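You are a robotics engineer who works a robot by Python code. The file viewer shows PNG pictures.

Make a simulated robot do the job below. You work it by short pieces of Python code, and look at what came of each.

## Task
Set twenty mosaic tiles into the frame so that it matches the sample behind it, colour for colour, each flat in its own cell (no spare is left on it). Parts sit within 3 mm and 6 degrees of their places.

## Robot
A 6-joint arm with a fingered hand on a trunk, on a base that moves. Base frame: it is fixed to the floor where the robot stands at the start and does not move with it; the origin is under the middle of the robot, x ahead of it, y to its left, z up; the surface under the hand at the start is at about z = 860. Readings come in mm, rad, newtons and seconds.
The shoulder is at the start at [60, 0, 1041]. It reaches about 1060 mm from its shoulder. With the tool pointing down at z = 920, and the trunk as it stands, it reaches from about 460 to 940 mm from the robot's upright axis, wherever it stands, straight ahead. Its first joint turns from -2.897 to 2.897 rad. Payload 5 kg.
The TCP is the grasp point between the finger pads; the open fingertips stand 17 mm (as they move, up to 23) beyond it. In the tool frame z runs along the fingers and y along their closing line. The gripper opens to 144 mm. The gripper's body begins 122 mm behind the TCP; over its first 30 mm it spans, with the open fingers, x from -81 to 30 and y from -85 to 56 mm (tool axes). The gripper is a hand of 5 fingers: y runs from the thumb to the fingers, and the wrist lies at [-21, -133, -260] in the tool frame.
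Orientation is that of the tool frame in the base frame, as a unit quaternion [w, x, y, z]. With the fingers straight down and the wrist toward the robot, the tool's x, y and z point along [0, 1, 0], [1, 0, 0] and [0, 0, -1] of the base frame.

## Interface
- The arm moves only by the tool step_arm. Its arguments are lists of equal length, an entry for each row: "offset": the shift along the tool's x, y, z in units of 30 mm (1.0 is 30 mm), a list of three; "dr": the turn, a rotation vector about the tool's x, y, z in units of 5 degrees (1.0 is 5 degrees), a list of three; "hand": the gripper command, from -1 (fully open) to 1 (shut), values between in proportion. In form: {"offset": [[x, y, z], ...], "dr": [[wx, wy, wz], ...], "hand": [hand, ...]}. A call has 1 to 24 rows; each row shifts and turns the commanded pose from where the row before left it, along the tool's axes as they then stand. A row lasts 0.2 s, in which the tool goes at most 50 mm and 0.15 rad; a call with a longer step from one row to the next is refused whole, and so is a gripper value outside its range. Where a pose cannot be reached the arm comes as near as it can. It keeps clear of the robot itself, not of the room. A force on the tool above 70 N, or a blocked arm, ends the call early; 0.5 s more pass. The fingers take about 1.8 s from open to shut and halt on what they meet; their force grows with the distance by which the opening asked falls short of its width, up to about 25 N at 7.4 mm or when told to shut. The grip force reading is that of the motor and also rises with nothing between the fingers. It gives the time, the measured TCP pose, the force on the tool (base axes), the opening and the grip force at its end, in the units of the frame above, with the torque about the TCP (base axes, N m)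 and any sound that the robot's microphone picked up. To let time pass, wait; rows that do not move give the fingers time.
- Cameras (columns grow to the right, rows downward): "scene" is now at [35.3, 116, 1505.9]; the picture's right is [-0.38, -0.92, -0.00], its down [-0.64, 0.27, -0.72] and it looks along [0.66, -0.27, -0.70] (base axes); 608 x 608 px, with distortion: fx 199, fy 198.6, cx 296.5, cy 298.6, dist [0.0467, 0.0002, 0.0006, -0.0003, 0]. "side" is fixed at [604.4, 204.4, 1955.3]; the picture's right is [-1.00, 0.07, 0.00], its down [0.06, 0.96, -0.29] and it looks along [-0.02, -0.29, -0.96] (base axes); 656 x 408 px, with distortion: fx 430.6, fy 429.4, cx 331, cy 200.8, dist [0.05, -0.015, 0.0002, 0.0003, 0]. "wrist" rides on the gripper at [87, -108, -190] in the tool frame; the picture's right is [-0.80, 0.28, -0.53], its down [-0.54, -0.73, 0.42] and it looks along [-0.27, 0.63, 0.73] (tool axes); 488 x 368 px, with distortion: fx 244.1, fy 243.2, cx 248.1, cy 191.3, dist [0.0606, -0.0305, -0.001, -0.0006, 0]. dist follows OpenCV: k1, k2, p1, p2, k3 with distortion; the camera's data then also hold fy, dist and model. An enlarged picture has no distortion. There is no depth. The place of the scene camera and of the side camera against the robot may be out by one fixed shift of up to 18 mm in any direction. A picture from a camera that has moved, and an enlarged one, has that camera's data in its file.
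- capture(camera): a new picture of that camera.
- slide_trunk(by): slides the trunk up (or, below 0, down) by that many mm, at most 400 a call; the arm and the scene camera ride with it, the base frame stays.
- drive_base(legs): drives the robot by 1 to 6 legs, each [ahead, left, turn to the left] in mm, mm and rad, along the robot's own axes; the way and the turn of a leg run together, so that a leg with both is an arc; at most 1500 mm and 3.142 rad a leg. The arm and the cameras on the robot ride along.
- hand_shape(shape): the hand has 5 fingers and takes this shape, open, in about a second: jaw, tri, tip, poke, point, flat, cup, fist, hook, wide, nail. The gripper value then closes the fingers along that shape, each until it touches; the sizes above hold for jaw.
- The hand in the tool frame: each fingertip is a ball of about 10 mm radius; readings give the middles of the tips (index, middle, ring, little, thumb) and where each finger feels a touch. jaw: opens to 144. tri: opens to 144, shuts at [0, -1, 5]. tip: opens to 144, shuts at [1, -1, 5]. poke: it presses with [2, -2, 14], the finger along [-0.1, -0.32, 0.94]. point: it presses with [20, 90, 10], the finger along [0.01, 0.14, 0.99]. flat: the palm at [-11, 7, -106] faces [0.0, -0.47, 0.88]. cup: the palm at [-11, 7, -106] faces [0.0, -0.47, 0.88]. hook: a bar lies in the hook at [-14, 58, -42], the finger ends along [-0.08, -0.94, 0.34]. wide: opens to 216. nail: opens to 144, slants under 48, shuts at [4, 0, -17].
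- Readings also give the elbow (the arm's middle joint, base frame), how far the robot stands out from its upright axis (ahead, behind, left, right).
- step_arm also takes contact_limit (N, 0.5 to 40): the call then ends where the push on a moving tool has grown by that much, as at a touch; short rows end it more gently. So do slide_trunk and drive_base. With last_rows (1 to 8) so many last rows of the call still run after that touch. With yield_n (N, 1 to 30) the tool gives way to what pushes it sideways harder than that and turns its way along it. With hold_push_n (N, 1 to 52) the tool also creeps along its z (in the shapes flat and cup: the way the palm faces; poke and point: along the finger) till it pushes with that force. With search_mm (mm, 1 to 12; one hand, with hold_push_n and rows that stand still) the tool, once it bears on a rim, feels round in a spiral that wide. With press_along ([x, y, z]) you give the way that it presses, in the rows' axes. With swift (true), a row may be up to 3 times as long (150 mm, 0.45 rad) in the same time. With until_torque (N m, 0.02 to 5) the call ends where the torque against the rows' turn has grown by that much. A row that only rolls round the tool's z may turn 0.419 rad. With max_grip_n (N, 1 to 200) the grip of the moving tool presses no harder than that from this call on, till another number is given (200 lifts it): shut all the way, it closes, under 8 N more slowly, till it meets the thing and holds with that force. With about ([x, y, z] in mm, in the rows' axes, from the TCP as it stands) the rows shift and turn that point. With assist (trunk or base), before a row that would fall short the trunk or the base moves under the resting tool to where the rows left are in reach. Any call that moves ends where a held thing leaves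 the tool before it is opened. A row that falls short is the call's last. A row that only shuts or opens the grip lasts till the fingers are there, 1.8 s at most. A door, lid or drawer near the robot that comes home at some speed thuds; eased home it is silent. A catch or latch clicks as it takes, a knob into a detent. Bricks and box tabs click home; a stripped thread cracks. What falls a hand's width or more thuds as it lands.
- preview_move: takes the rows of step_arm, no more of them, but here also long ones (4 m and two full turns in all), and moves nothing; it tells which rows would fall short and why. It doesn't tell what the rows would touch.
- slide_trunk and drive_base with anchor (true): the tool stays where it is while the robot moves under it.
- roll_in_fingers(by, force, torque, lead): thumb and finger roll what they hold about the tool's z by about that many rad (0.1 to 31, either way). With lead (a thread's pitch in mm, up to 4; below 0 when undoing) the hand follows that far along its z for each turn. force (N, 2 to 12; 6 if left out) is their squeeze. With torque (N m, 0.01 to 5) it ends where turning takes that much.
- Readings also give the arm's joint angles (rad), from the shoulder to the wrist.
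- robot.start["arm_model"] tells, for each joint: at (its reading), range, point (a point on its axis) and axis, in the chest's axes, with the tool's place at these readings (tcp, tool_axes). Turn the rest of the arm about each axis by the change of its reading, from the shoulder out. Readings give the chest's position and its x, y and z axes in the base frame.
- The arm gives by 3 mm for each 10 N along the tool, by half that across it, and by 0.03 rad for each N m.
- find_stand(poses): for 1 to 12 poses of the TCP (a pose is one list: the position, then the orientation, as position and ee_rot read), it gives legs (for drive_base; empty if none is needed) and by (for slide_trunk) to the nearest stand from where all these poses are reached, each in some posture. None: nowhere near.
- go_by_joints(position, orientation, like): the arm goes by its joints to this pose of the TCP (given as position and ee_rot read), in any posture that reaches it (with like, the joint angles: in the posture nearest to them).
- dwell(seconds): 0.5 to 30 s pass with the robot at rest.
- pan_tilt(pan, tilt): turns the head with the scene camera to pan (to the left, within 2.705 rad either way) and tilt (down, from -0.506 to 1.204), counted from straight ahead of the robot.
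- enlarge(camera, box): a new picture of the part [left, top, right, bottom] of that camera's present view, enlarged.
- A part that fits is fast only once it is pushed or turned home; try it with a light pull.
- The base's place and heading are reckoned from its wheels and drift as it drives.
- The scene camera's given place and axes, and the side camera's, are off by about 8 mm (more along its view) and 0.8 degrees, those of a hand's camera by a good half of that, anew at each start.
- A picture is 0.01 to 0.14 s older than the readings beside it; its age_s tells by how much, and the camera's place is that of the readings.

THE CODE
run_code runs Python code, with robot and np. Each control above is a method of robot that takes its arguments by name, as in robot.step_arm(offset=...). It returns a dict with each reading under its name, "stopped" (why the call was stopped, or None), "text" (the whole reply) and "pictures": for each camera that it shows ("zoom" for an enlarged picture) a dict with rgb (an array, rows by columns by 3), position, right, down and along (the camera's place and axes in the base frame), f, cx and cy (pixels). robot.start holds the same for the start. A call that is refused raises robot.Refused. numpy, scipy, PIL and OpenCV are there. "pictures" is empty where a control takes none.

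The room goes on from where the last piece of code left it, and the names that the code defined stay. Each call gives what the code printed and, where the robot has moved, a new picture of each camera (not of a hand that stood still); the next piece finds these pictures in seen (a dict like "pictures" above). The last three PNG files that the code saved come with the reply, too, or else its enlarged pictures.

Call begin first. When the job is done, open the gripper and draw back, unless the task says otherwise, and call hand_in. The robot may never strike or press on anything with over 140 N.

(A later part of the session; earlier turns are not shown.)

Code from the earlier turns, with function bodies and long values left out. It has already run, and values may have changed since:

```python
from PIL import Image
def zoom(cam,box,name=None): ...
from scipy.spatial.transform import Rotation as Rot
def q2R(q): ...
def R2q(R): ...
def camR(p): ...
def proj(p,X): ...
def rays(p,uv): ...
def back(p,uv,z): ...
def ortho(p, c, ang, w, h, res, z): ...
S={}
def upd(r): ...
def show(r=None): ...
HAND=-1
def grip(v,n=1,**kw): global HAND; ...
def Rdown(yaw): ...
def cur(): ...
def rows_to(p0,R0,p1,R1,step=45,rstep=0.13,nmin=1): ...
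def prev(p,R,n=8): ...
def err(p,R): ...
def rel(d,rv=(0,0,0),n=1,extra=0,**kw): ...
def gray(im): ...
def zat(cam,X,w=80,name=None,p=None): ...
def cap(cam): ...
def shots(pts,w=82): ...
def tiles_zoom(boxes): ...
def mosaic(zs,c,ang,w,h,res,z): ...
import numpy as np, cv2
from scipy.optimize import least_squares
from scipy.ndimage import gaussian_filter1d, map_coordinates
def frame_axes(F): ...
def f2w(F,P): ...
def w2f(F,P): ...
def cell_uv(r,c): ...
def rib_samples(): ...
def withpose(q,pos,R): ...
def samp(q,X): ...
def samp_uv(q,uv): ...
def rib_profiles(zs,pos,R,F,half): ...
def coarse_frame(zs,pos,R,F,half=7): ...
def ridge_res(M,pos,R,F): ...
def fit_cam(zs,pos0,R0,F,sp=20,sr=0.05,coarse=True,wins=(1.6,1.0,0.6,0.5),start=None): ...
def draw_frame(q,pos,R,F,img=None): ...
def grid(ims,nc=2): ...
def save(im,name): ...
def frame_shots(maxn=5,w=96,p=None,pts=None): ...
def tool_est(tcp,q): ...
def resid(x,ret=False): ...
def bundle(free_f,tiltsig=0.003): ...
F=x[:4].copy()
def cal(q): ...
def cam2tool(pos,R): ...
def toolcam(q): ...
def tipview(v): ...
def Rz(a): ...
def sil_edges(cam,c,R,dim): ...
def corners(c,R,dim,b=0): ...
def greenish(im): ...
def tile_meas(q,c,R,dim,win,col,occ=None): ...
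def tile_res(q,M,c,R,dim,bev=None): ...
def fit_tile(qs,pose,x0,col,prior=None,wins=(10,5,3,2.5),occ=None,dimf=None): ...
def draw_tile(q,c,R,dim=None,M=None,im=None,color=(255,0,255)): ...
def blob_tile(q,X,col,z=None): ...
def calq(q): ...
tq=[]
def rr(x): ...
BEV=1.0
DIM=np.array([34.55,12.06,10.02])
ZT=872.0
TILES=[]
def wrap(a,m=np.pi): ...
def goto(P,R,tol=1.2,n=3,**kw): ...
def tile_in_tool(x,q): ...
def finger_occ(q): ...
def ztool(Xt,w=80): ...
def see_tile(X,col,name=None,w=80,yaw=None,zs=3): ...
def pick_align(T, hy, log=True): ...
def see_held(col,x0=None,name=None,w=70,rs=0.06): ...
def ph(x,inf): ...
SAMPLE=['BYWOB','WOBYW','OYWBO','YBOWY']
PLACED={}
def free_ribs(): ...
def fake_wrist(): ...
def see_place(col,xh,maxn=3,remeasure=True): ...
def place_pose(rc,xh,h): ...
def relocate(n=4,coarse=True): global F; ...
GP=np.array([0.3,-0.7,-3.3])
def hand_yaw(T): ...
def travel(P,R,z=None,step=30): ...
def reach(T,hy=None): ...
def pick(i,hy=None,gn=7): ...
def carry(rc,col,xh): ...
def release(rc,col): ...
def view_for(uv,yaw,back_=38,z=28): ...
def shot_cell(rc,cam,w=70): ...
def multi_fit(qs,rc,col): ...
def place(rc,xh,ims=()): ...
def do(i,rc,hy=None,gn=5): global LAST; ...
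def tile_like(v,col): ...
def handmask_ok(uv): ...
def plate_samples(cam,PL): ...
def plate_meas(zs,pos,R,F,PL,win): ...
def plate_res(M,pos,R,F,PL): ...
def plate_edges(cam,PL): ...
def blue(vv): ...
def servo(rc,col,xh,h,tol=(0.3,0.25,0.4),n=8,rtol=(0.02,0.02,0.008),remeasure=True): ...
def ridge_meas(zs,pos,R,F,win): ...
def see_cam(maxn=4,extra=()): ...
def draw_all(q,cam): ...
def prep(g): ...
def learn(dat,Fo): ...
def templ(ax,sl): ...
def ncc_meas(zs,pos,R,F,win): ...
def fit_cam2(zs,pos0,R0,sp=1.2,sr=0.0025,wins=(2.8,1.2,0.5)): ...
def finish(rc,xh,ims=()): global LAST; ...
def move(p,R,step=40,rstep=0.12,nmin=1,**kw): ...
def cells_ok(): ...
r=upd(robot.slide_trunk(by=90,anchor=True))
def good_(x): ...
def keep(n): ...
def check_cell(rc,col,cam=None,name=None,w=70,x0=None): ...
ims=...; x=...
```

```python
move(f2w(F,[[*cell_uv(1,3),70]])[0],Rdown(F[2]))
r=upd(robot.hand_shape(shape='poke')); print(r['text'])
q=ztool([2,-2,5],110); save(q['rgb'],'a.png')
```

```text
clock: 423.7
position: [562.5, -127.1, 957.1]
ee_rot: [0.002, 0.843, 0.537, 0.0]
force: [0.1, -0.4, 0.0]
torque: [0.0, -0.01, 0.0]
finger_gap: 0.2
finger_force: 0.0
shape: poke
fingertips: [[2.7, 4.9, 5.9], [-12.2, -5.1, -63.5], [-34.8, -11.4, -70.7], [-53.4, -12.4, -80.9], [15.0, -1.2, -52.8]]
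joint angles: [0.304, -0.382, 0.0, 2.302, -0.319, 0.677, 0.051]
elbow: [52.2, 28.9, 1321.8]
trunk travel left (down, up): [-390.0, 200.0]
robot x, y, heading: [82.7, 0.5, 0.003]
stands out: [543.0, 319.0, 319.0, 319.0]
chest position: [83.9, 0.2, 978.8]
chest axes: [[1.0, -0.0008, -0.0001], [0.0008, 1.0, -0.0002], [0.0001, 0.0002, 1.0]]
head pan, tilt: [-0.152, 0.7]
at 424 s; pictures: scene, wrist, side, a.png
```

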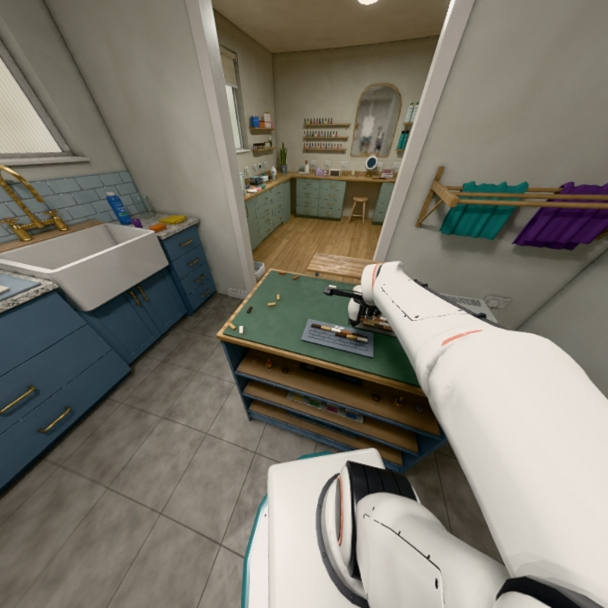

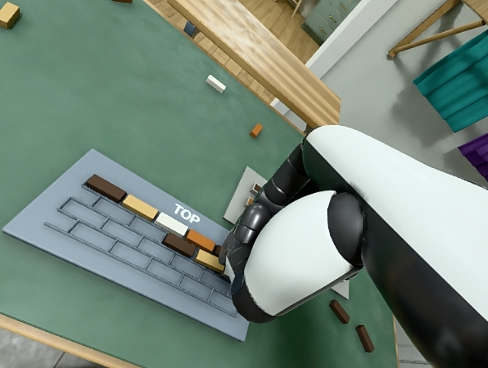

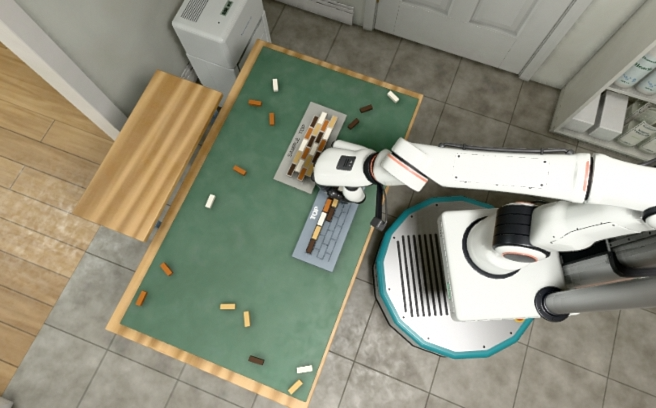

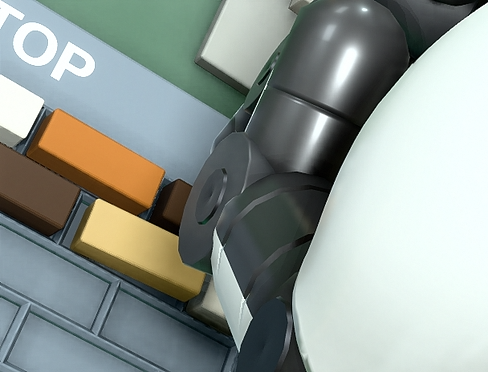

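```python
r=grip(-1,2); print(r['fingertips'][0],r['fingertips'][4])
CP=np.array([2.7,6.2,17.0]); R=Rdown(F[2]); A=frame_axes(F)
tgt=np.r_[cell_uv(1,3)+[5,0.2],9.4]
goto(f2w(F,tgt+[0,0,6])[0]-R@CP,R); grip(HAND,2)
def where(pt_=None):
    pos,Rc,inf=see_cam(3); pt,Rt=cam2tool(pos,Rc); print('  cam',inf['n'],round(inf['rms'],3),inf['d'].round(1)); return w2f(F,pt+Rt@(CP if pt_ is None else pt_))[0]
w=where(); print(w-tgt); d=tgt+[0,0,2.5]-w; rel(A@d,extra=2); w=where(); print(w-tgt)
for i in range(10):
    r=rel([0,0,-0.7],extra=3); print(r['mean force'],r.get('touch'))
    if r['mean force'][2]>1.2: break
w=where(); print(w-tgt)
```

```text
[2.6, 0.6, 4.5] [8.9, -3.9, -57.5]
  cam 94 0.061 [-0.3  0.1 -0.1]
[ 0.44346998 -0.06737246  6.13350826]
  cam 92 0.063 [ 0.2  0.1 -0.9]
[0.07012392 0.12027207 3.24464158]
[-0.03, 0.02, -0.25] None
[0.47, -0.09, -0.14] None
[-0.16, -0.01, 0.09] None
[0.15, -0.12, 0.0] None
[0.01, 0.15, -0.09] None
[-0.02, 0.07, 0.12] None
[0.02, -0.24, -0.03] None
[0.14, 0.36, 1.03] None
[0.64, 0.67, 2.94] [[7.3, 5.5, 16.0], None, None, None, None]
  cam 93 0.059 [0.3 0.3 0.3]
[-0.63003882  0.65121389 -2.10465465]
at 437 s; pictures: scene, wrist, side, 1523_zoom.png, 1524_zoom.png, 1525_zoom.png
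```

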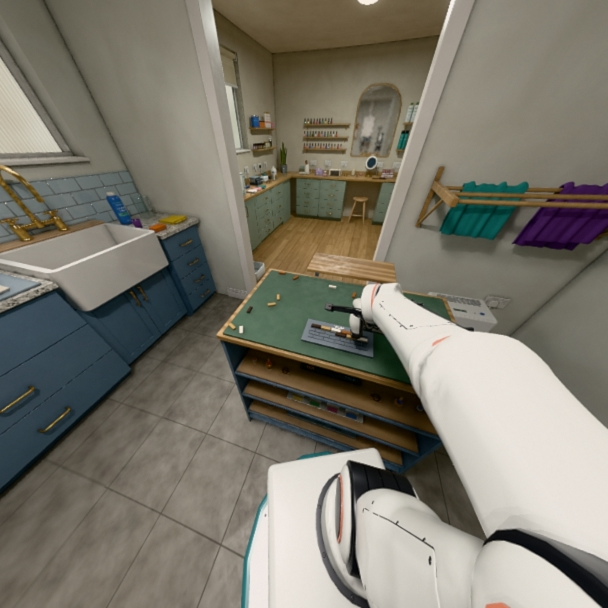

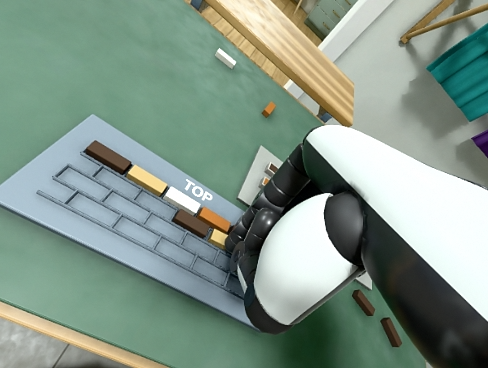

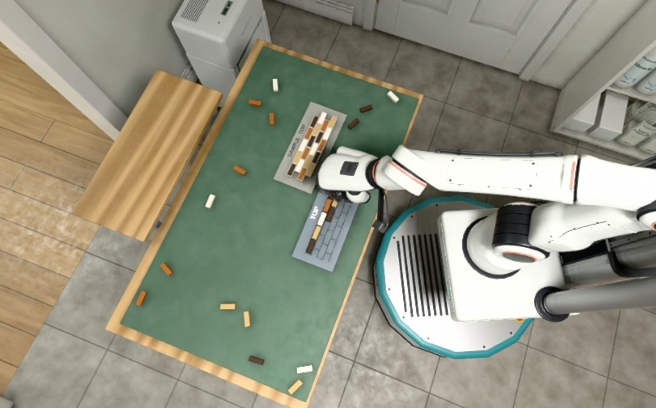

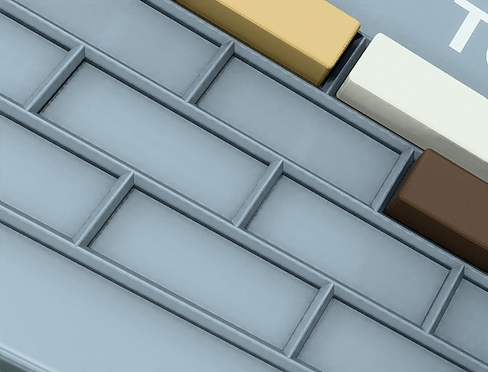

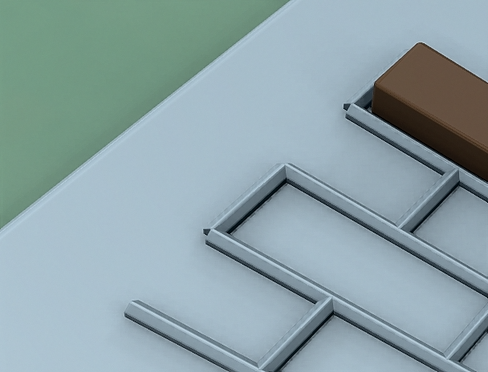

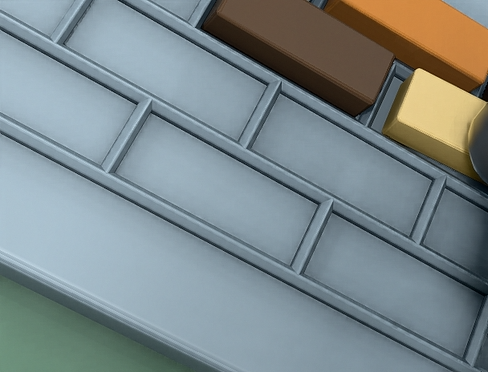

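```python
ims=[]
for i in range(4):
    fz=S['mean force'][2]
    r=rel(A@[-0.8,-0.1,-0.5 if fz<2 else 0],extra=3); f=A.T@np.array(r['mean force']); print(f.round(2),r.get('touch') and r['touch'][0]); ims.append(ztool([18,0,18],50)['rgb'])
    if f[0]>3.5: break
rel([0,0,15],n=3); rel([0,0,35],n=2)
upd(robot.hand_shape(shape='nail')); grip(0.72,2)
cam=view_for(cell_uv(1,3),F[2],36,22); x,ci=check_cell((1,3),'Y',cam); save(grid(ims+[ci['im'],ci['q']['rgb']],3),'a.png')
```

```text
[0.18 0.25 2.5 ] [7.5, 4.5, 15.5]
[-0.01 -0.13  0.89] [6.6, 5.9, 15.7]
[0.12 0.27 2.36] [6.9, 4.0, 16.1]
[0.33 0.15 1.52] [7.3, 6.3, 16.2]
  cam 103 27 0.063 [ 0.3 -0.8  0.9]
  cell (1, 3) Y off [-0.53 -0.7   1.26] [-8.5 -0.1 -0. ] apparent top shift [-0.27  0.69] 89 90 0.079
at 448 s; pictures: scene, wrist, side, a.png
```

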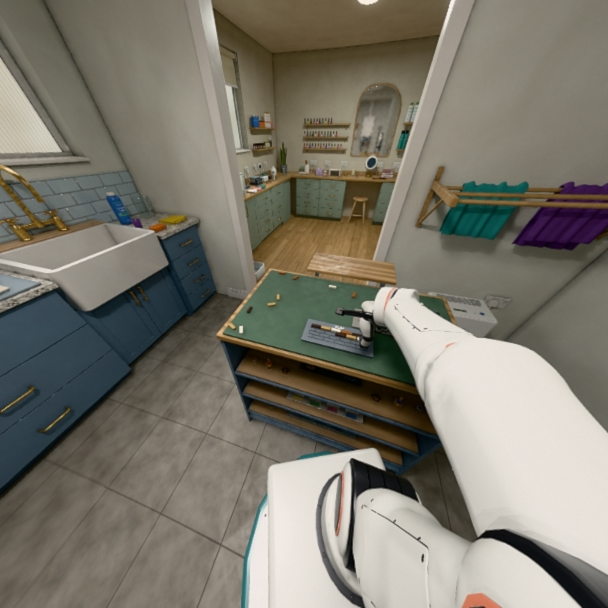

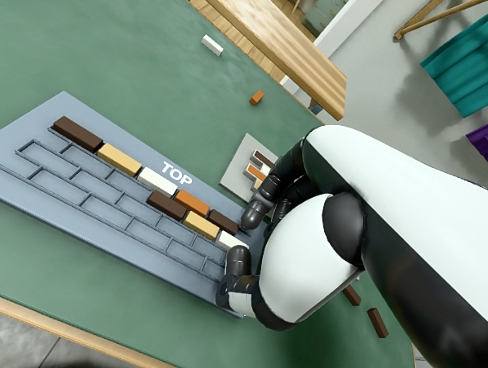

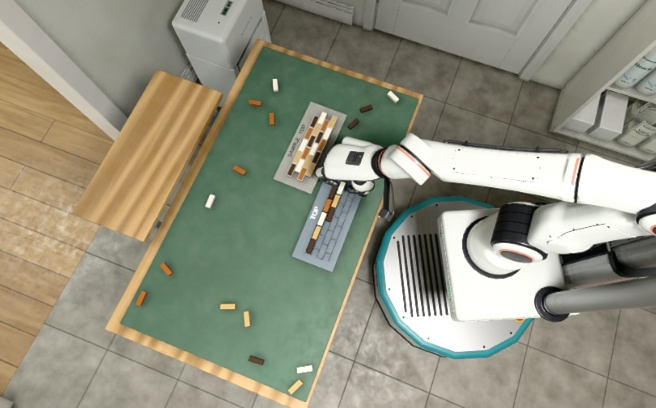

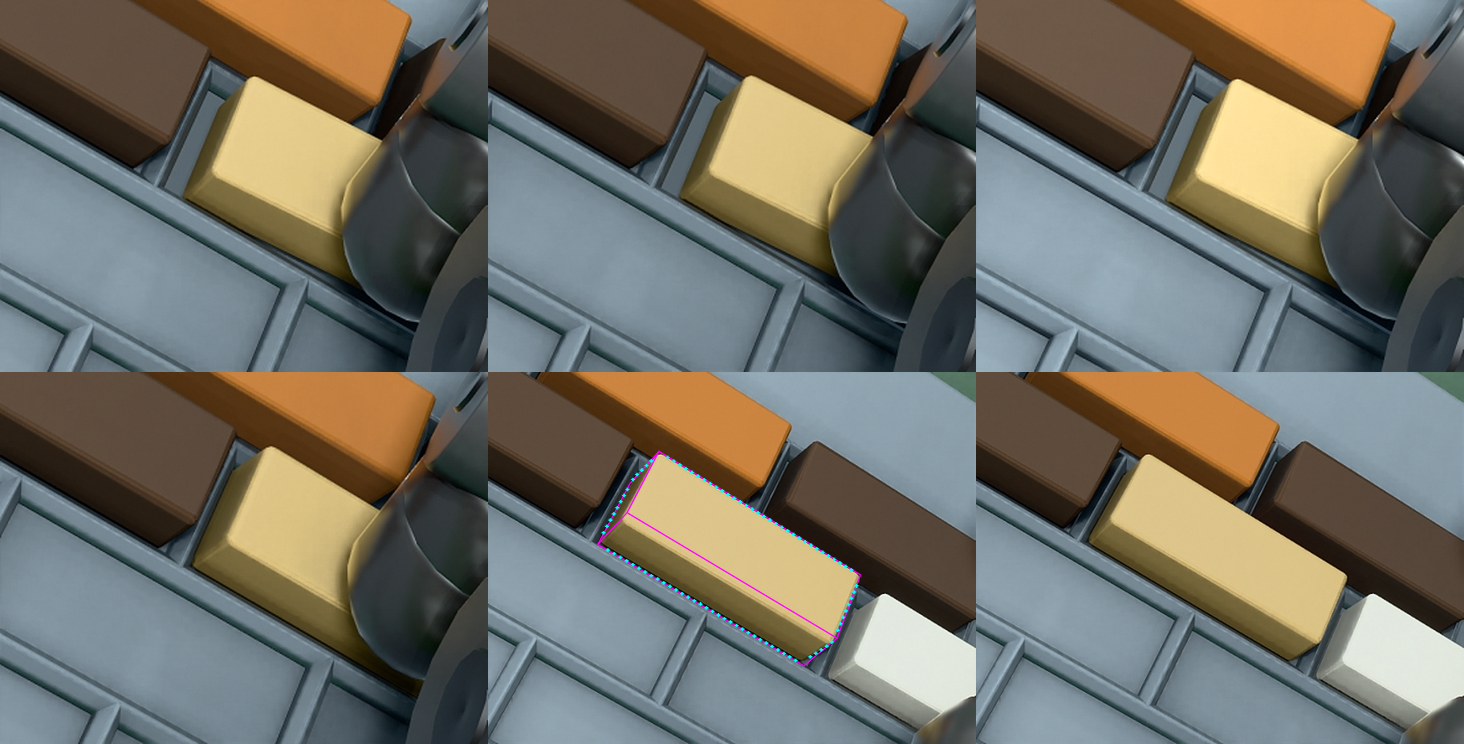

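```python
lib10=r'''
def top_lines(cam,c,R):
    # the four top edges as seen from cam: point, direction, half length, outward normal, silhouette?
    l=R.T@(cam-c); out=[]
    for ax in (0,1):
        for sg in (-1,1):
            n=np.zeros(3); n[ax]=sg; t=np.zeros(3); t[1-ax]=1; P=n*(DIM[ax]/2-BEV)+[0,0,DIM[2]/2-BEV]
            d=l-P; d=d-t*(d@t); d/=np.linalg.norm(d); m=np.cross(t,d); m*=np.sign(m@n)
            sil=d@n<0
            P=P+BEV*(m if sil else n*0.78+np.array([0,0,0.62]))
            out.append((c+R@P,R@t,DIM[1-ax]/2-BEV,R@n,sil,abs(d@n)))
    return out
def top_meas(q,c,R,win):
    out=[]; s=np.arange(-win-1.0,win+1.001,0.05); okf=q['ok']
    for k,(P,t,hl,n,sil,sn) in enumerate(top_lines(q['position'],c,R)):
        if not sil and sn<0.2: continue
        for a in np.linspace(-hl+2,hl-2,3 if hl<8 else 7):
            X0=P+a*t
            if not okf(X0): continue
            v,ok=samp(q,X0+s[:,None,None]*n+np.linspace(-1.2,1.2,9)[None,:,None]*t)
            if not ok.all(): continue
            v=np.sqrt(v.mean(1)+8)*16
            if sil: g=np.linalg.norm(gaussian_filter1d(v,3,axis=0,order=1),axis=1)
            else: g=-gaussian_filter1d(v.mean(1),6,order=1)
            j=int(np.argmax(np.where(np.abs(s)<=win,g,-1))); 
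            if g[j]<(0.35 if sil else 0.2) or g[j]<max(g[j-1],g[j+1]): continue
            d=X0+s[j]*n-q['position']; out.append((k,*(d/np.linalg.norm(d)),sil))
    return np.array(out).reshape(-1,5)
def top_res(q,M,c,R):
    L=top_lines(q['position'],c,R); e=np.zeros(len(M))
    for k in range(4):
        m=M[:,0]==k
        if m.any():
            P,t,hl,n,sil,sn=L[k]; nn=np.cross(t,M[m,1:4]); nn/=np.linalg.norm(nn,axis=1)[:,None]; nn*=np.sign(nn@n)[:,None]; e[m]=-(nn@(P-q['position']))
    return e
def top_fit(qs,rc,x0=None):
    A=frame_axes(F); c0=np.r_[cell_uv(*rc),-2.8+DIM[2]/2]; pose=lambda x:(f2w(F,c0+x[:3])[0],A@Rot.from_rotvec(x[3:6]).as_matrix())
    x=np.zeros(7) if x0 is None else np.r_[x0[:6],0]
    for win in (1.4,0.8,0.5):
        Ms=[top_meas(q,*pose(x),win) for q in qs]; allM=np.vstack(Ms)
        if len(allM)<10: return x,dict(n=len(allM),tot=0,rms=9,sd=np.ones(7),Ms=Ms)
        sil=allM[:,4]>0; raw=lambda x:np.concatenate([top_res(q,M,*pose(x)) for q,M in zip(qs,Ms)])-np.where(sil,0,x[6])
        w0=np.where(sil,1/0.08,1/0.16); w=w0
        for it in range(4):
            sol=least_squares(lambda x:np.r_[w*raw(x),x[:3]/2,x[3:6]/0.1,x[6]/0.15],x,x_scale='jac'); x=sol.x; e=raw(x); w=w0/(1+(e/max(0.15,win*0.5*0.6**it))**2)**0.75
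    inl=np.abs(e)<0.3
    return x,dict(n=int(inl.sum()),tot=len(e),rms=float(np.sqrt(np.mean(e[inl]**2))),sd=np.sqrt(np.diag(np.linalg.inv(sol.jac.T@sol.jac))),Ms=Ms)
def survey_shots(cam,cells):
    fw=withpose(robot.start['pictures']['wrist'],*cam); out={}; okf=lambda X:bool(handmask_ok(proj(fw,X))[0]); done=[]
    for rc in cells:
        C=f2w(F,[np.r_[cell_uv(*rc)+[a*18,b*7],7.2] for a in(-1,1) for b in(-1,1)]); uv=proj(fw,C)
        if handmask_ok(uv).sum()<4: continue
        q=None
        for z in done:
            u=proj(z,C)
            if u.min()>10 and u[:,0].max()<478 and u[:,1].max()<358: q=z
        if q is None:
            c=uv.mean(0); l=int(np.clip(c[0]-45,0,398)); t=int(np.clip(c[1]-34,0,300)); q=withpose(zoom('wrist',[l,t,l+90,t+68]),*cam); q['ok']=okf; done.append(q)
        out[rc]=q
    return out
def look(uv,yaw,back_=45,z=30):
    R=Rdown(yaw); P=f2w(F,[[uv[0],uv[1],z]])[0]-R@[back_,5,0]
    if 'every row' not in prev(P,R,8)['text']: print('  no reach',uv,yaw); return None
    move(P,R); grip(HAND,2); pos,Rc,inf=see_cam(5); print('  cam',inf['n'],inf['nu'],inf['np'],round(inf['rms'],3),inf['sd'].round(2),inf['d'].round(1),w2f(F,pos)[0].round()); return pos,Rc
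def report(Q):
    res={}
    for rc in sorted(Q):
        if len(Q[rc])<2: print(rc,'views',len(Q[rc])); continue
        x,inf=top_fit(Q[rc],rc); res[rc]=x
        print(rc,PLACED[rc],len(Q[rc]),'off',x[:3].round(2),'deg',np.degrees(x[3:6]).round(1),'b',x[6].round(2),inf['n'],inf['tot'],round(inf['rms'],3),'sd z,roll,pitch',inf['sd'][2].round(2),np.degrees(inf['sd'][3:5]).round(1))
    return res
'''
exec(lib10)
Q={rc:[] for rc in PLACED}
move(cur()[0]+[0,0,10],cur()[1])
for uv,yaw in [((85,10),-0.40),((85,10),0.35),((10,15),0.5),((10,15),-0.43),((20,25),-1.25),((70,35),-1.2)]:
    cam=look(uv,yaw)
    if cam:
        for rc,q in survey_shots(cam,PLACED).items(): Q[rc].append(q)
res=report(Q)
```

```text
cam 119 24 43 0.056 [0.04 0.06 0.11] [ 0.5 -0.  -0.1] [  51. -106.  228.]
  cam 202 33 69 0.061 [0.07 0.07 0.16] [-0.1 -0.2  0.6] [139. -98. 226.]
  cam 159 37 45 0.049 [0.04 0.04 0.09] [-0.3 -0.1  0.4] [ 74. -84. 228.]
  cam 130 28 44 0.051 [0.05 0.06 0.16] [0.2 0.5 0.4] [ -25. -101.  228.]
  cam 111 33 31 0.058 [0.06 0.08 0.13] [-0.1  0.1 -0.3] [-90. -24. 227.]
  cam 97 21 30 0.035 [0.05 0.07 0.11] [ 0.3 -0.2  0.1] [-36. -18. 229.]
(0, 0) B 4 off [ 0.25  0.23 -0.31] deg [0.9 0.4 0.5] b 0.2 67 70 0.091 sd z,roll,pitch 0.09 [0.8 0.3]
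(0, 1) Y 5 off [ 0.07 -0.26  0.06] deg [ 0.7 -0.   0. ] b 0.26 87 87 0.045 sd z,roll,pitch 0.07 [0.7 0.3]
(0, 2) W 6 off [-0.18  0.22  0.08] deg [ 1.4 -0.3 -0.1] b 0.33 95 95 0.032 sd z,roll,pitch 0.05 [0.6 0.2]
(0, 3) O 6 off [-0.19  0.37  0.01] deg [ 1.1 -0.5 -0.1] b 0.22 91 93 0.039 sd z,roll,pitch 0.05 [0.6 0.2]
(0, 4) B 3 off [ 0.14  0.51 -0.16] deg [-0.4 -0.4 -0.2] b 0.32 42 44 0.067 sd z,roll,pitch 0.08 [0.9 0.3]
(1, 2) B 6 off [-0.22 -0.13 -0.16] deg [ 1.2  0.3 -0.3] b 0.12 94 97 0.075 sd z,roll,pitch 0.06 [0.7 0.3]
(1, 3) Y 4 off [-0.34  0.26 -0.11] deg [ 0.7 -0.   0.1] b 0.28 70 70 0.048 sd z,roll,pitch 0.07 [0.8 0.3]
(1, 4) W 3 off [ 0.22 -0.01  0.1 ] deg [ 3.5 -0.6 -0.1] b 0.14 54 54 0.031 sd z,roll,pitch 0.13 [1.5 0.7]
at 460 s; pictures: scene, wrist, side, 1627_zoom.png, 1628_zoom.png, 1629_zoom.png
```

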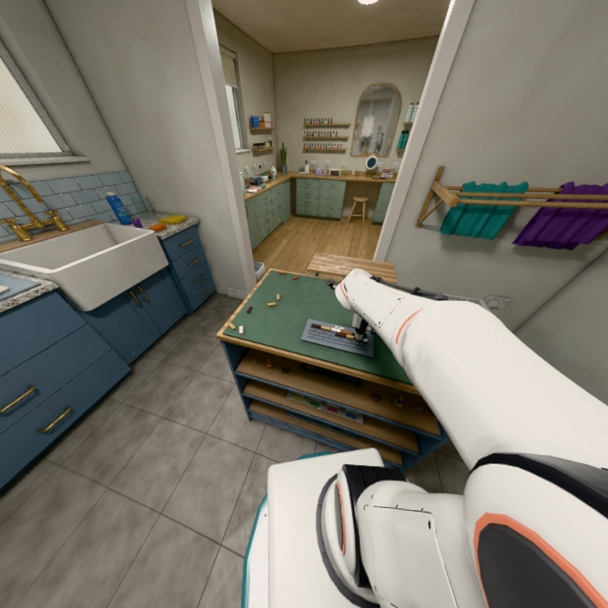

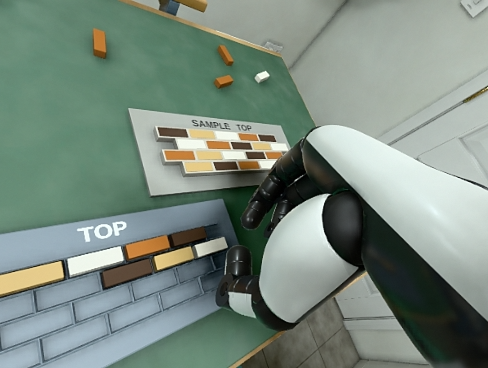

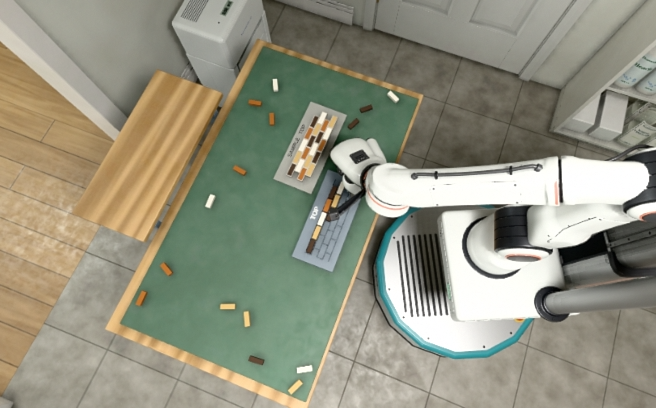

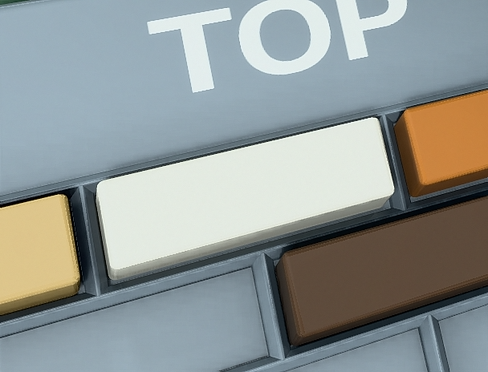

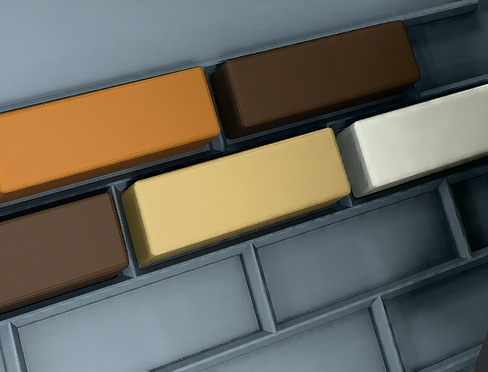

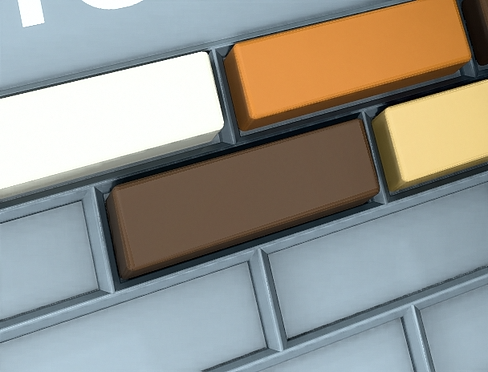

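```python
move(np.r_[cur()[0][:2],935],cur()[1]); move([700,-40,935],Rdown(0.1))
T=TILES[9]; R=Rdown(hand_yaw(T)); ps=[]
for o in ([0,0,0],[32,0,17],[0,0,45]):
    P=T['X']-R@(GP+o); print(prev(P,R,1)['text'][:330]); ps.append([*map(float,P),*R2q(R)])
print(robot.find_stand(poses=ps)['text'])
```

```text
would fall short: row 1 (row 1: the arm is stretched; short by 8.0 mm and 0.017 rad; the last pose is in reach with the trunk moved by 50.0 mm; with assist the robot looks for a place from which the rows are in reach)
fingertips at the last pose, as now bent (base frame): [[1004.0, 30.0, 887.0], [993.0, 2.0, 939.0], [1004.0, -19
would fall short: row 1 (row 1: the arm is stretched; short by 31.0 mm and 0.052 rad; no clear posture reaches the last pose from here; it does with the base 100.0 mm ahead and 0.0 to the left; it does with the tool turned by [0.332, -0.401, 0.0] rad about the base axes; with assist the robot looks for a place from which the row
would fall short: row 1 (row 1: the arm is stretched; short by 19.0 mm and 0.035 rad; the last pose is in reach with the trunk moved by 100.0 mm; with assist the robot looks for a place from which the rows are in reach)
fingertips at the last pose, as now bent (base frame): [[1004.0, 30.0, 932.0], [993.0, 2.0, 984.0], [1004.0, -
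legs: None
by: None
at 464 s; pictures: scene, wrist, side
```

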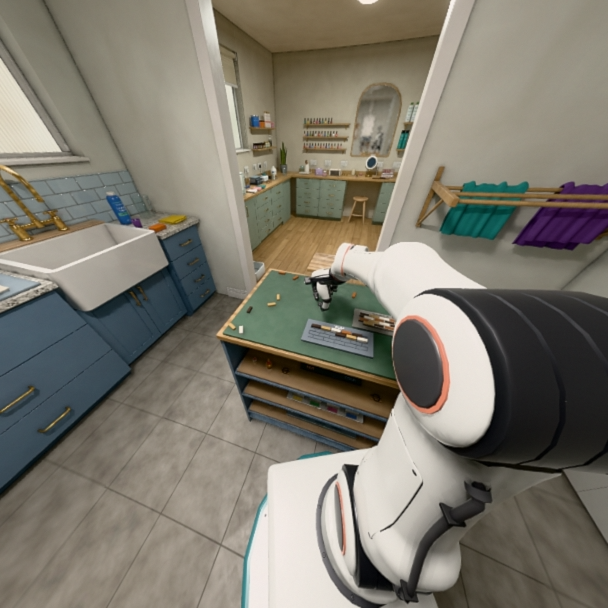

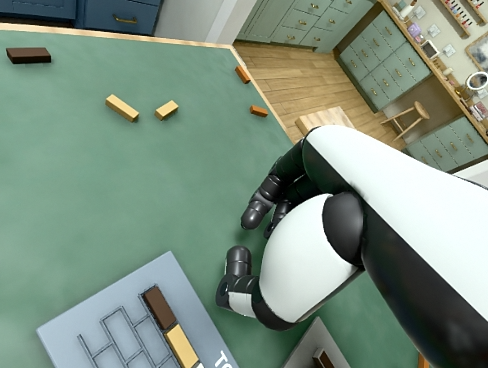

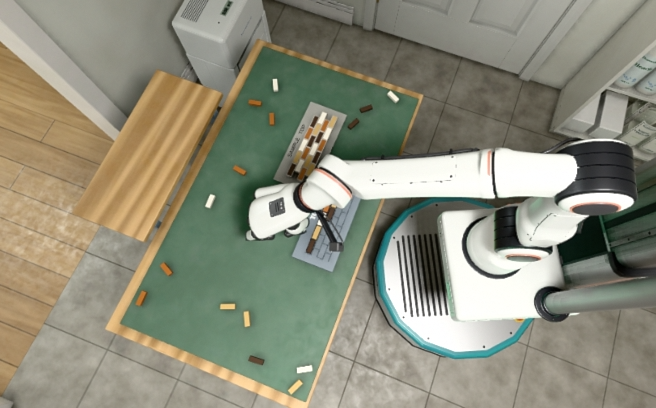

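```python
def finish(rc,xh,ims=()):
    global LAST
    col=SAMPLE[rc[0]][rc[1]]; LAST=xh; hf=lambda xh:float(np.clip(8.5-(xh[2]+10.8),0.8,1.8))
    ok,xh,hi,inf,cam,d=servo(rc,col,xh,hf(xh),tol=(1.2,1.0,1.2),rtol=(0.05,0.05,0.04),n=5); LAST=xh
    r=grip(1.0,3,max_grip_n=2); print('  eased',r['finger_force'],r['finger_gap'])
    ok,xh,hi,inf,cam,d=servo(rc,col,xh,hf(xh),tol=(0.5,0.42,0.6),rtol=(0.045,0.04,0.016),n=10); LAST=xh
    im=draw_frame(hi['q'],*cam,F,hi['im']); save(im,'held.png'); assert ok and hi['n']>25,'not aligned'
    x,ci=release(rc,col); out=grid([im,ci['im'],ci['q']['rgb']],3); save(out,'held.png'); return np.r_[x,ci['ap']]
def good_(x): return np.abs(x[6:8]).max()<0.85 and abs(x[4])<0.03 and abs(x[2])<1.3
x=do(6,(1,1)); print(good_(x))
```

```text
seen [ 767.88 -432.28  879.79    2.9 ] [34.03 -2.2  10.73] 0.7 72 0.048
  off [ 0.29 -0.58  5.01] 0.3 53 0.027 [0.14 0.12 0.26] [-0.5, 0.0, -0.3]
  off [-0.68  0.2  -0.71] 0.3 56 0.032 [0.13 0.1  0.22] [0.5, -0.2, -0.3]
  off [ 0.7  -0.41  0.44] 0.4 55 0.023 [0.13 0.11 0.23] [-0.3, -0.3, 1.3]
  off [-0.3   0.25 -0.09] 0.4 55 0.026 [0.13 0.11 0.22] [-0.9, -0.4, -0.1]
Traceback (most recent call last):
  File "code63", line 10, in <module>
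    x=do(6,(1,1)); print(good_(x))
  File "code42", line 16, in do
    xh,ims=pick(i,hy,gn); LAST=xh; return place(rc,xh,ims)
           ~~~~^^^^^^^^^
  File "code32", line 8, in ph
    def ph(x,inf): print('  held',x[:3].round(2),np.degrees(x[3:]).round(1),inf['n'],inf['tot'],round(inf['rms'],3),'sd',inf['sd'][:3].round(2),np.degrees(inf['sd'][3:]).round(1),'gap',S['finger_gap'],S['finger_force'])
                                                                                                                         ~~~^^^^^^
KeyError: 'sd'
at 476 s; pictures: scene, wrist, side, 1652_zoom.png, 1654_zoom.png, 1656_zoom.png
```

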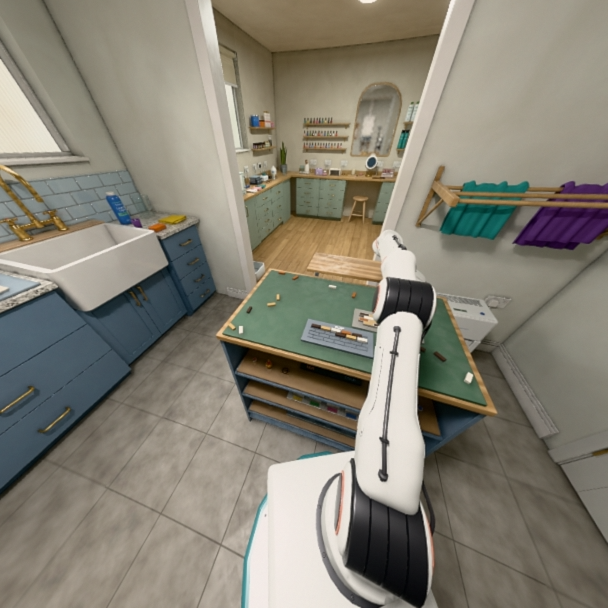

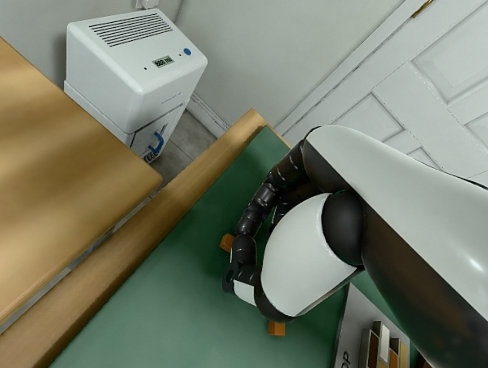

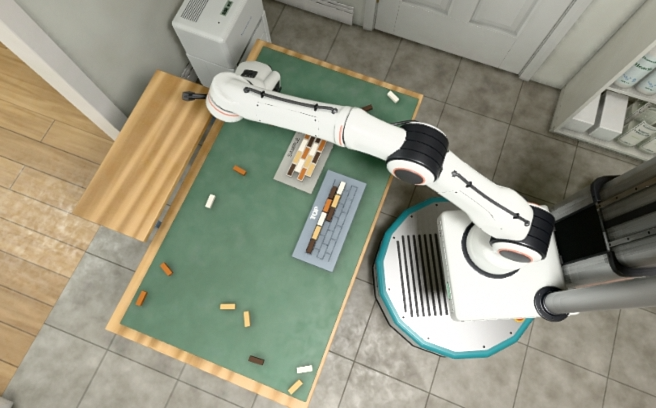

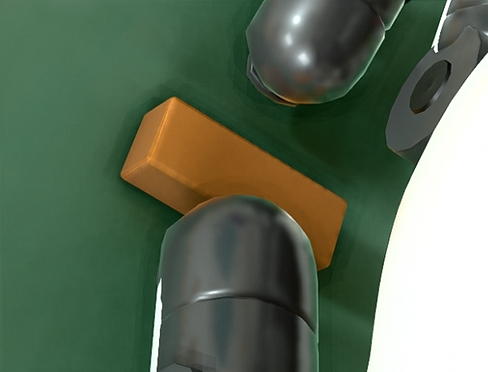

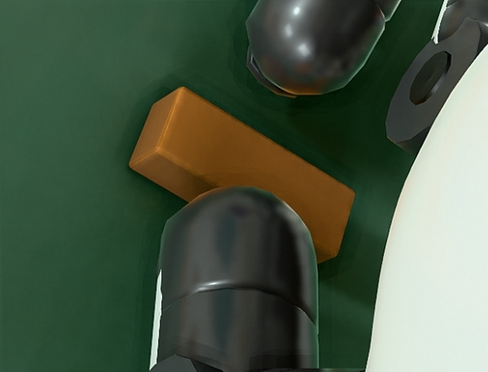

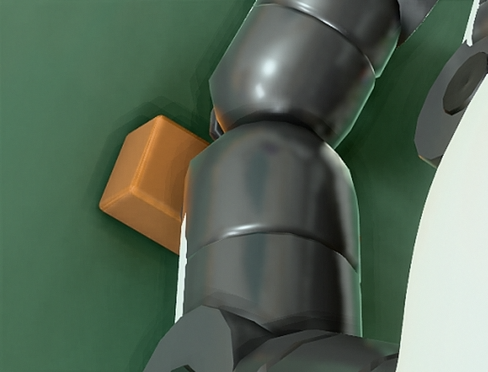

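```python
print(S['finger_gap'],S.get('touch'),S['position'])
grip(0.72,2); rel([0,0,16],n=2)
T=TILES[6]; R=Rdown(hand_yaw(T)); goto(T['X']-R@(GP+[32,0,17]),R)
x,inf=see_tile(T['X'],'O',w=80); print(x.round(2),inf['n'],inf['rms']); T['X']=x[:3].copy(); T['yaw']=x[3]; q0=inf['q']
def fit_b(q,x0,col,zs=5):
    x,inf=fit_tile([q],lambda x:(x[:3],Rz(x[3])),np.r_[x0[:4],0],col,prior=lambda x:[(x[2]-x0[2])/zs,x[4]/0.3],occ=finger_occ,wins=(6,3,2.5),dimf=lambda x:DIM+2*x[4]); return x,inf
xb,ib=fit_b(q0,x,'O'); print(xb.round(3),ib['rms'],ib['sd'].round(3))
xb,ib=fit_b(tq[1][0],np.array([638.6,102.3,877,1.83]),'B'); print(xb.round(3),ib['rms'],ib['sd'].round(3))
M=inf['Ms'][0]
for m in M[[5,30,50]]:
    s=np.arange(-7,7.1,1.0); print(samp_uv(q0,m[2:4]+s[:,None]*m[4:6]).round().T)
save(grid([inf['im'],q0['rgb']]),'a.png')
```

```text
0.0 [[7.3, 6.3, 16.2], None, None, None, None] [767.3, -434.4, 875.2]
[ 769.68 -426.98  878.48    2.9 ] 80 0.04479393460605724
[ 769.083 -427.669  876.79     2.899    0.075] 0.010762772369486586 [0.172 0.197 0.483 0.002 0.019]
[637.902 102.07  877.296   1.829   0.019] 0.01076660975840984 [0.285 0.038 0.54  0.002 0.02 ]
[[168. 165. 162. 159. 156. 154. 127.  68.  34.  32.  32.  34.  39.  42.  43.]
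 [118. 115. 114. 112. 110. 114. 105.  72.  58.  66.  69.  70.  74.  76.  77.]
 [ 69.  68.  67.  66.  65.  71.  66.  40.  32.  42.  44.  46.  49.  51.  52.]]
[[147. 146. 144. 141. 138. 139. 112.  50.  22.  20.  20.  22.  26.  28.  29.]
 [ 97.  96.  94.  92.  89.  96.  86.  50.  44.  51.  53.  55.  58.  60.  60.]
 [ 46.  46.  45.  45.  43.  51.  47.  18.  17.  27.  29.  31.  33.  34.  34.]]
[[188. 187. 188. 188. 169. 150. 122.  56.  26.  25.  23.  24.  32.  34.  34.]
 [118. 119. 120. 120. 105.  96.  88.  53.  45.  53.  53.  54.  61.  62.  62.]
 [ 46.  46.  46.  47.  32.  30.  35.  15.  17.  28.  28.  29.  35.  36.  36.]]
at 480 s; pictures: scene, wrist, side, a.png
```

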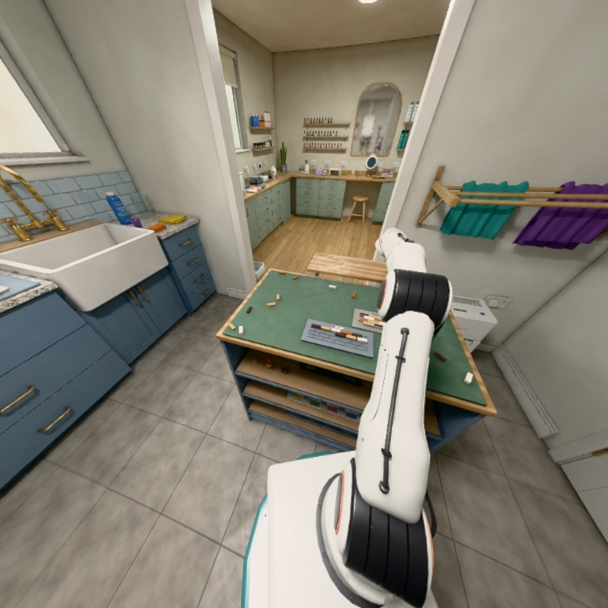

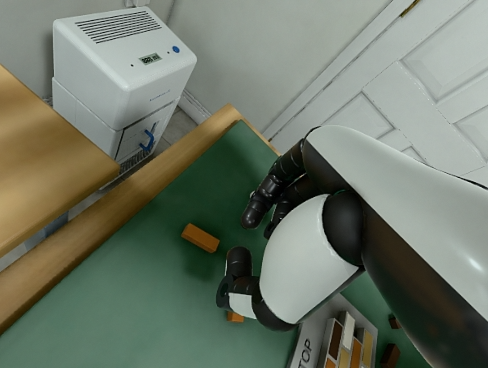

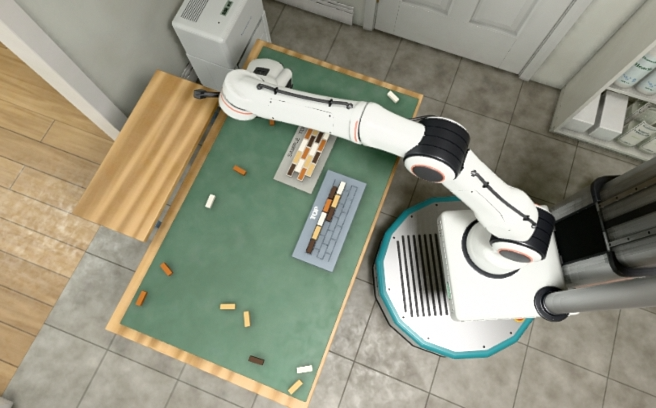

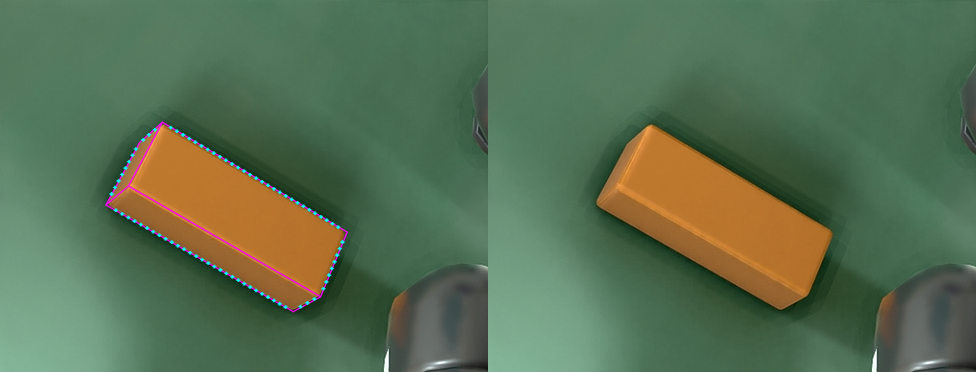

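```python
lib11=r'''
def upd(r):
    S.pop('touch',None); S.update({k:v for k,v in r.items() if k not in('pictures',)}); return r
def see_tile(X,col,name=None,w=80,yaw=None,zs=3,b0=0.04,bs=0.1):
    pt,Rt=cur(); q=calq(ztool(Rt.T@(X-pt),w))
    if yaw is None: b,cst=blob_tile(q,X,col); b=np.r_[b[:2],ZT+DIM[2]/2,b[2]]
    else: b=np.r_[X,yaw]
    x,inf=fit_tile([q],lambda x:(x[:3],Rz(x[3])),np.r_[b,b0],col,prior=lambda x:[(x[2]-b[2])/zs,(x[4]-b0)/bs],occ=finger_occ,wins=(12,8,5,3,2.5),dimf=lambda x:DIM+2*x[4])
    inf['q']=q; inf['im']=draw_tile(q,x[:3],Rz(x[3]),None,inf['Ms'][0])
    return x,inf
ZG=-3.6
def see_held(col,x0=None,name=None,w=70,rs=0.06):
    q=toolcam(ztool(GP,w)); x0=np.r_[GP,0,0,0] if x0 is None else np.array(x0)[:6]
    pose=lambda x:(x[:3],Rot.from_rotvec(x[3:6]).as_matrix())
    pri=lambda x:np.r_[(x[:2]-x0[:2])/2,(x[2]-ZG)/0.3,x[3]/0.06,(x[4]-x0[4])/rs,(x[5]-x0[5])/0.2,(x[6]-0.03)/0.08]
    x,inf=fit_tile([q],pose,np.r_[x0,0.03],col,prior=pri,occ=finger_occ,wins=(14,9,5,3,2.5),dimf=lambda x:DIM+2*x[6])
    inf['im']=draw_tile(q,*pose(x),None,inf['Ms'][0]); inf['q']=q; inf['b']=x[6]
    return x[:6],inf
def ph(x,inf): print('  held',x[:3].round(2),np.degrees(x[3:]).round(1),'b',round(inf['b'],3),inf['n'],inf['tot'],round(inf['rms'],3),'gap',S['finger_gap'],S['finger_force'])
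def pick_align(T,hy,log=True):
    global ZG
    R=Rdown(hy); goto(T['X']-R@(GP+[32,0,17]),R)
    x,inf=see_tile(T['X'],T['col'],w=90); T['X']=x[:3].copy(); T['yaw']=x[3]; c,a=tile_in_tool(x,inf['q'])
    print('  seen',x.round(3),c.round(2),round(np.degrees(a),1),inf['n'],round(inf['rms'],3))
    assert inf['n']>40 and inf['rms']<0.06 and abs(x[2]-877)<2.5
    Rt=cur()[1]; R1=Rz(a)@Rt; rv=Rot.from_matrix(Rdown(np.arctan2(R1[1,1],R1[0,1]))@Rt.T).as_rotvec(); R1=Rot.from_rotvec(rv).as_matrix()@Rt
    rel(Rt@c-R1@(GP+[0,0,17]),rv,n=2)
    rel([0,0,-13],n=2,extra=1)
    def m(**k):
        x,inf=see_tile(T['X'],T['col'],yaw=T['yaw'],zs=2.0,**k); c,a=tile_in_tool(x,inf['q']); assert inf['n']>20 and inf['rms']<0.08; return x,inf,c,a
    x,inf,c,a=m(); b=x[4]; d=c-[GP[0],GP[1],-8.8]; assert np.abs(d[:2]).max()<3,d
    rel(cur()[1]@d,[0,0,a if abs(a)>0.015 else 0],n=3,extra=3)
    for i in range(9):
        if S.get('touch') and S['mean force'][2]>0.6: break
        rel([0,0,-0.7],extra=3)
    else: raise Exception('no felt')
    fz=S['mean force'][2]; x,inf,c,a=m(b0=b,bs=0.002); zt=c[2]+0.15*fz
    print('  felt at',round(zt,2),'force',fz,'bias',round(b,3),S['position'][2],S.get('touch')); assert abs(zt+10.5)<1.5
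    tg=np.array([GP[0],GP[1],zt+6.85]); d=c-tg; rel(cur()[1]@d,n=2,extra=2)
    for it in range(8):
        x,inf,c,a=m(b0=b,bs=0.002); d=c-tg
        print('  off',d.round(2),round(np.degrees(a),1),inf['n'],round(inf['rms'],3))
        assert np.abs(d).max()<8
        if abs(d[0])<1.2 and abs(d[1])<0.65 and -0.55<d[2]<0.35 and abs(a)<0.03: break
        rel(cur()[1]@d*0.75,[0,0,a if abs(a)>0.015 else 0],extra=2)
    else: raise Exception('not aligned')
    ZG=-10.55+(c[2]-zt)-0.15
    return c,inf
def pick(i,hy=None,gn=5):
    T=TILES[i]; hy=hand_yaw(T) if hy is None else hy; R=Rdown(hy); assert all(reach(T,hy)),'reach'
    if abs(HAND-0.72)>0.01: grip(0.72,1)
    travel(T['X']-R@(GP+[32,0,17]),R,step=40)
    c,inf=pick_align(T,hy); ims=[inf['im']]
    r=grip(1.0,3,max_grip_n=gn); assert r['finger_gap']>2,'missed'
    r=rel([0,0,8],n=3,extra=2); x,hi=see_held(T['col'],np.r_[c,0,0,0],rs=0.04); ph(x,hi); print('  ZG',round(ZG,2),'touch',r.get('touch')); ims.append(hi['im'])
    assert r.get('touch') and r['touch'][0] and r['touch'][4] and hi['n']>20 and abs(x[2]-GP[2])<2,'grip'
    T['used']=True
    return x,ims
'''
exec(lib11)
T=TILES[6]; T['X'][2]=877
x=do(6,(1,1)); print(good_(x))
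```

```text
seen [ 768.973 -427.658  877.643    2.901    0.078] [30.47 -0.76 13.4 ] 0.6 70 0.012
  felt at -11.3 force 1.81 bias 0.059 866.5 [[9.5, 15.0, -5.6], None, None, None, None]
  off [ 0.26  1.13 -0.79] -0.4 60 0.01
  off [0.08 0.43 0.12] -0.4 59 0.013
  held [ 0.29 -1.96 -3.73] [ 0.5 -1.2 -1.5] b 0.052 48 48 0.013 gap 2.6 5.0
  ZG -3.73 touch [[-1.1, 3.9, -6.9], None, None, None, [-2.3, -8.9, -5.9]]
  need [ 0.13 -1.22 -2.26] [-1.4  4.1 -1.7] | cam 99 21 46 0.058 [0.03 0.05 0.1 ] [ 0.6 -0.2  0. ] | held [ 0.3 -2.  -3.7] [-1.  -5.  -3.2] 48 [-0.42, 0.21, -0.4]
  need [ 0.05 -1.1  -0.84] [-1.  -0.1  0.3] | cam 84 16 38 0.056 [0.03 0.05 0.1 ] [-0.7  0.6  0.7] | held [ 0.3 -2.  -3.7] [-0.6 -5.2 -3.1] 48 [-0.03, 0.32, -0.38]
  need [ 0.24  0.15 -0.29] [-1.1 -0.1  0.2] | cam 99 21 47 0.052 [0.03 0.05 0.1 ] [ 0.5 -0.4 -0.5] | held [ 0.3 -2.  -3.7] [-0.7 -5.2 -3.2] 48 [0.37, 0.06, -0.17]
  need [ 0.24  0.15 -8.88] [-1.2 -0.1  0.2] | cam 99 21 47 0.053 [0.03 0.05 0.1 ] [ 0.4 -0.4 -0.5] | held [ 0.3 -2.  -3.7] [-0.8 -5.2 -3.2] 48 [0.37, 0.06, -0.17]
  need [ 0.    0.75 -0.97] [-1.4  0.1  0.3] | cam 106 23 41 0.063 [0.03 0.05 0.1 ] [ 0.4  0.6 -0. ] | held [ 0.3 -2.  -3.8] [-1.  -5.4 -3.1] 48 [0.29, 0.04, -0.16]
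  eased 2.4 2.9
  need [ 0.14  0.61 -0.96] [-6.3  0.7  6.2] | cam 105 22 41 0.062 [0.03 0.05 0.1 ] [0.4 0.6 0. ] | held [ 0.5 -1.9 -3.8] [-6.1 -5.9  2.5] 50 [-0.1, 0.16, -0.06]
  need [-0.72 -0.02  0.41] [ 1.2  1.  -1.4] | cam 103 21 46 0.041 [0.03 0.04 0.08] [-0.5  0.1  0.3] | held [ 0.3 -1.9 -3.8] [-5.1 -6.4  1.3] 52 [-0.12, 0.05, -0.39]
  need [-0.31 -0.51 -0.12] [ 3.1  1.3 -0.7] | cam 107 23 47 0.047 [0.03 0.04 0.09] [-0.2 -0.1 -0.4] | held [ 0.2 -1.7 -3.8] [-3.3 -6.7  1. ] 50 [0.15, 0.03, -0.56]
  need [-0.56  0.27  0.08] [0.3 1.4 0.4] | cam 105 23 48 0.058 [0.03 0.05 0.09] [-0.4  0.1  0.2] | held [ 0.2 -1.6 -3.8] [-3.  -6.8  1.2] 50 [0.27, -0.18, 0.11]
  need [ 0.33 -0.14  0.45] [0.  0.4 0.3] | cam 103 21 48 0.051 [0.03 0.05 0.09] [1.  0.8 0.2] | held [ 0.2 -1.6 -3.8] [-3.1 -6.8  1.2] 49 [0.15, 0.37, -0.11]
  open 12.6 None [-0.09, -0.26, -0.32]
  cell (1, 1) O off [0.18 0.08 0.1 ] [-0.9 -0.2 -0.2] apparent top shift [0.19 0.21] 90 90 0.015
True
at 514 s; pictures: scene, wrist, side, held.png
```

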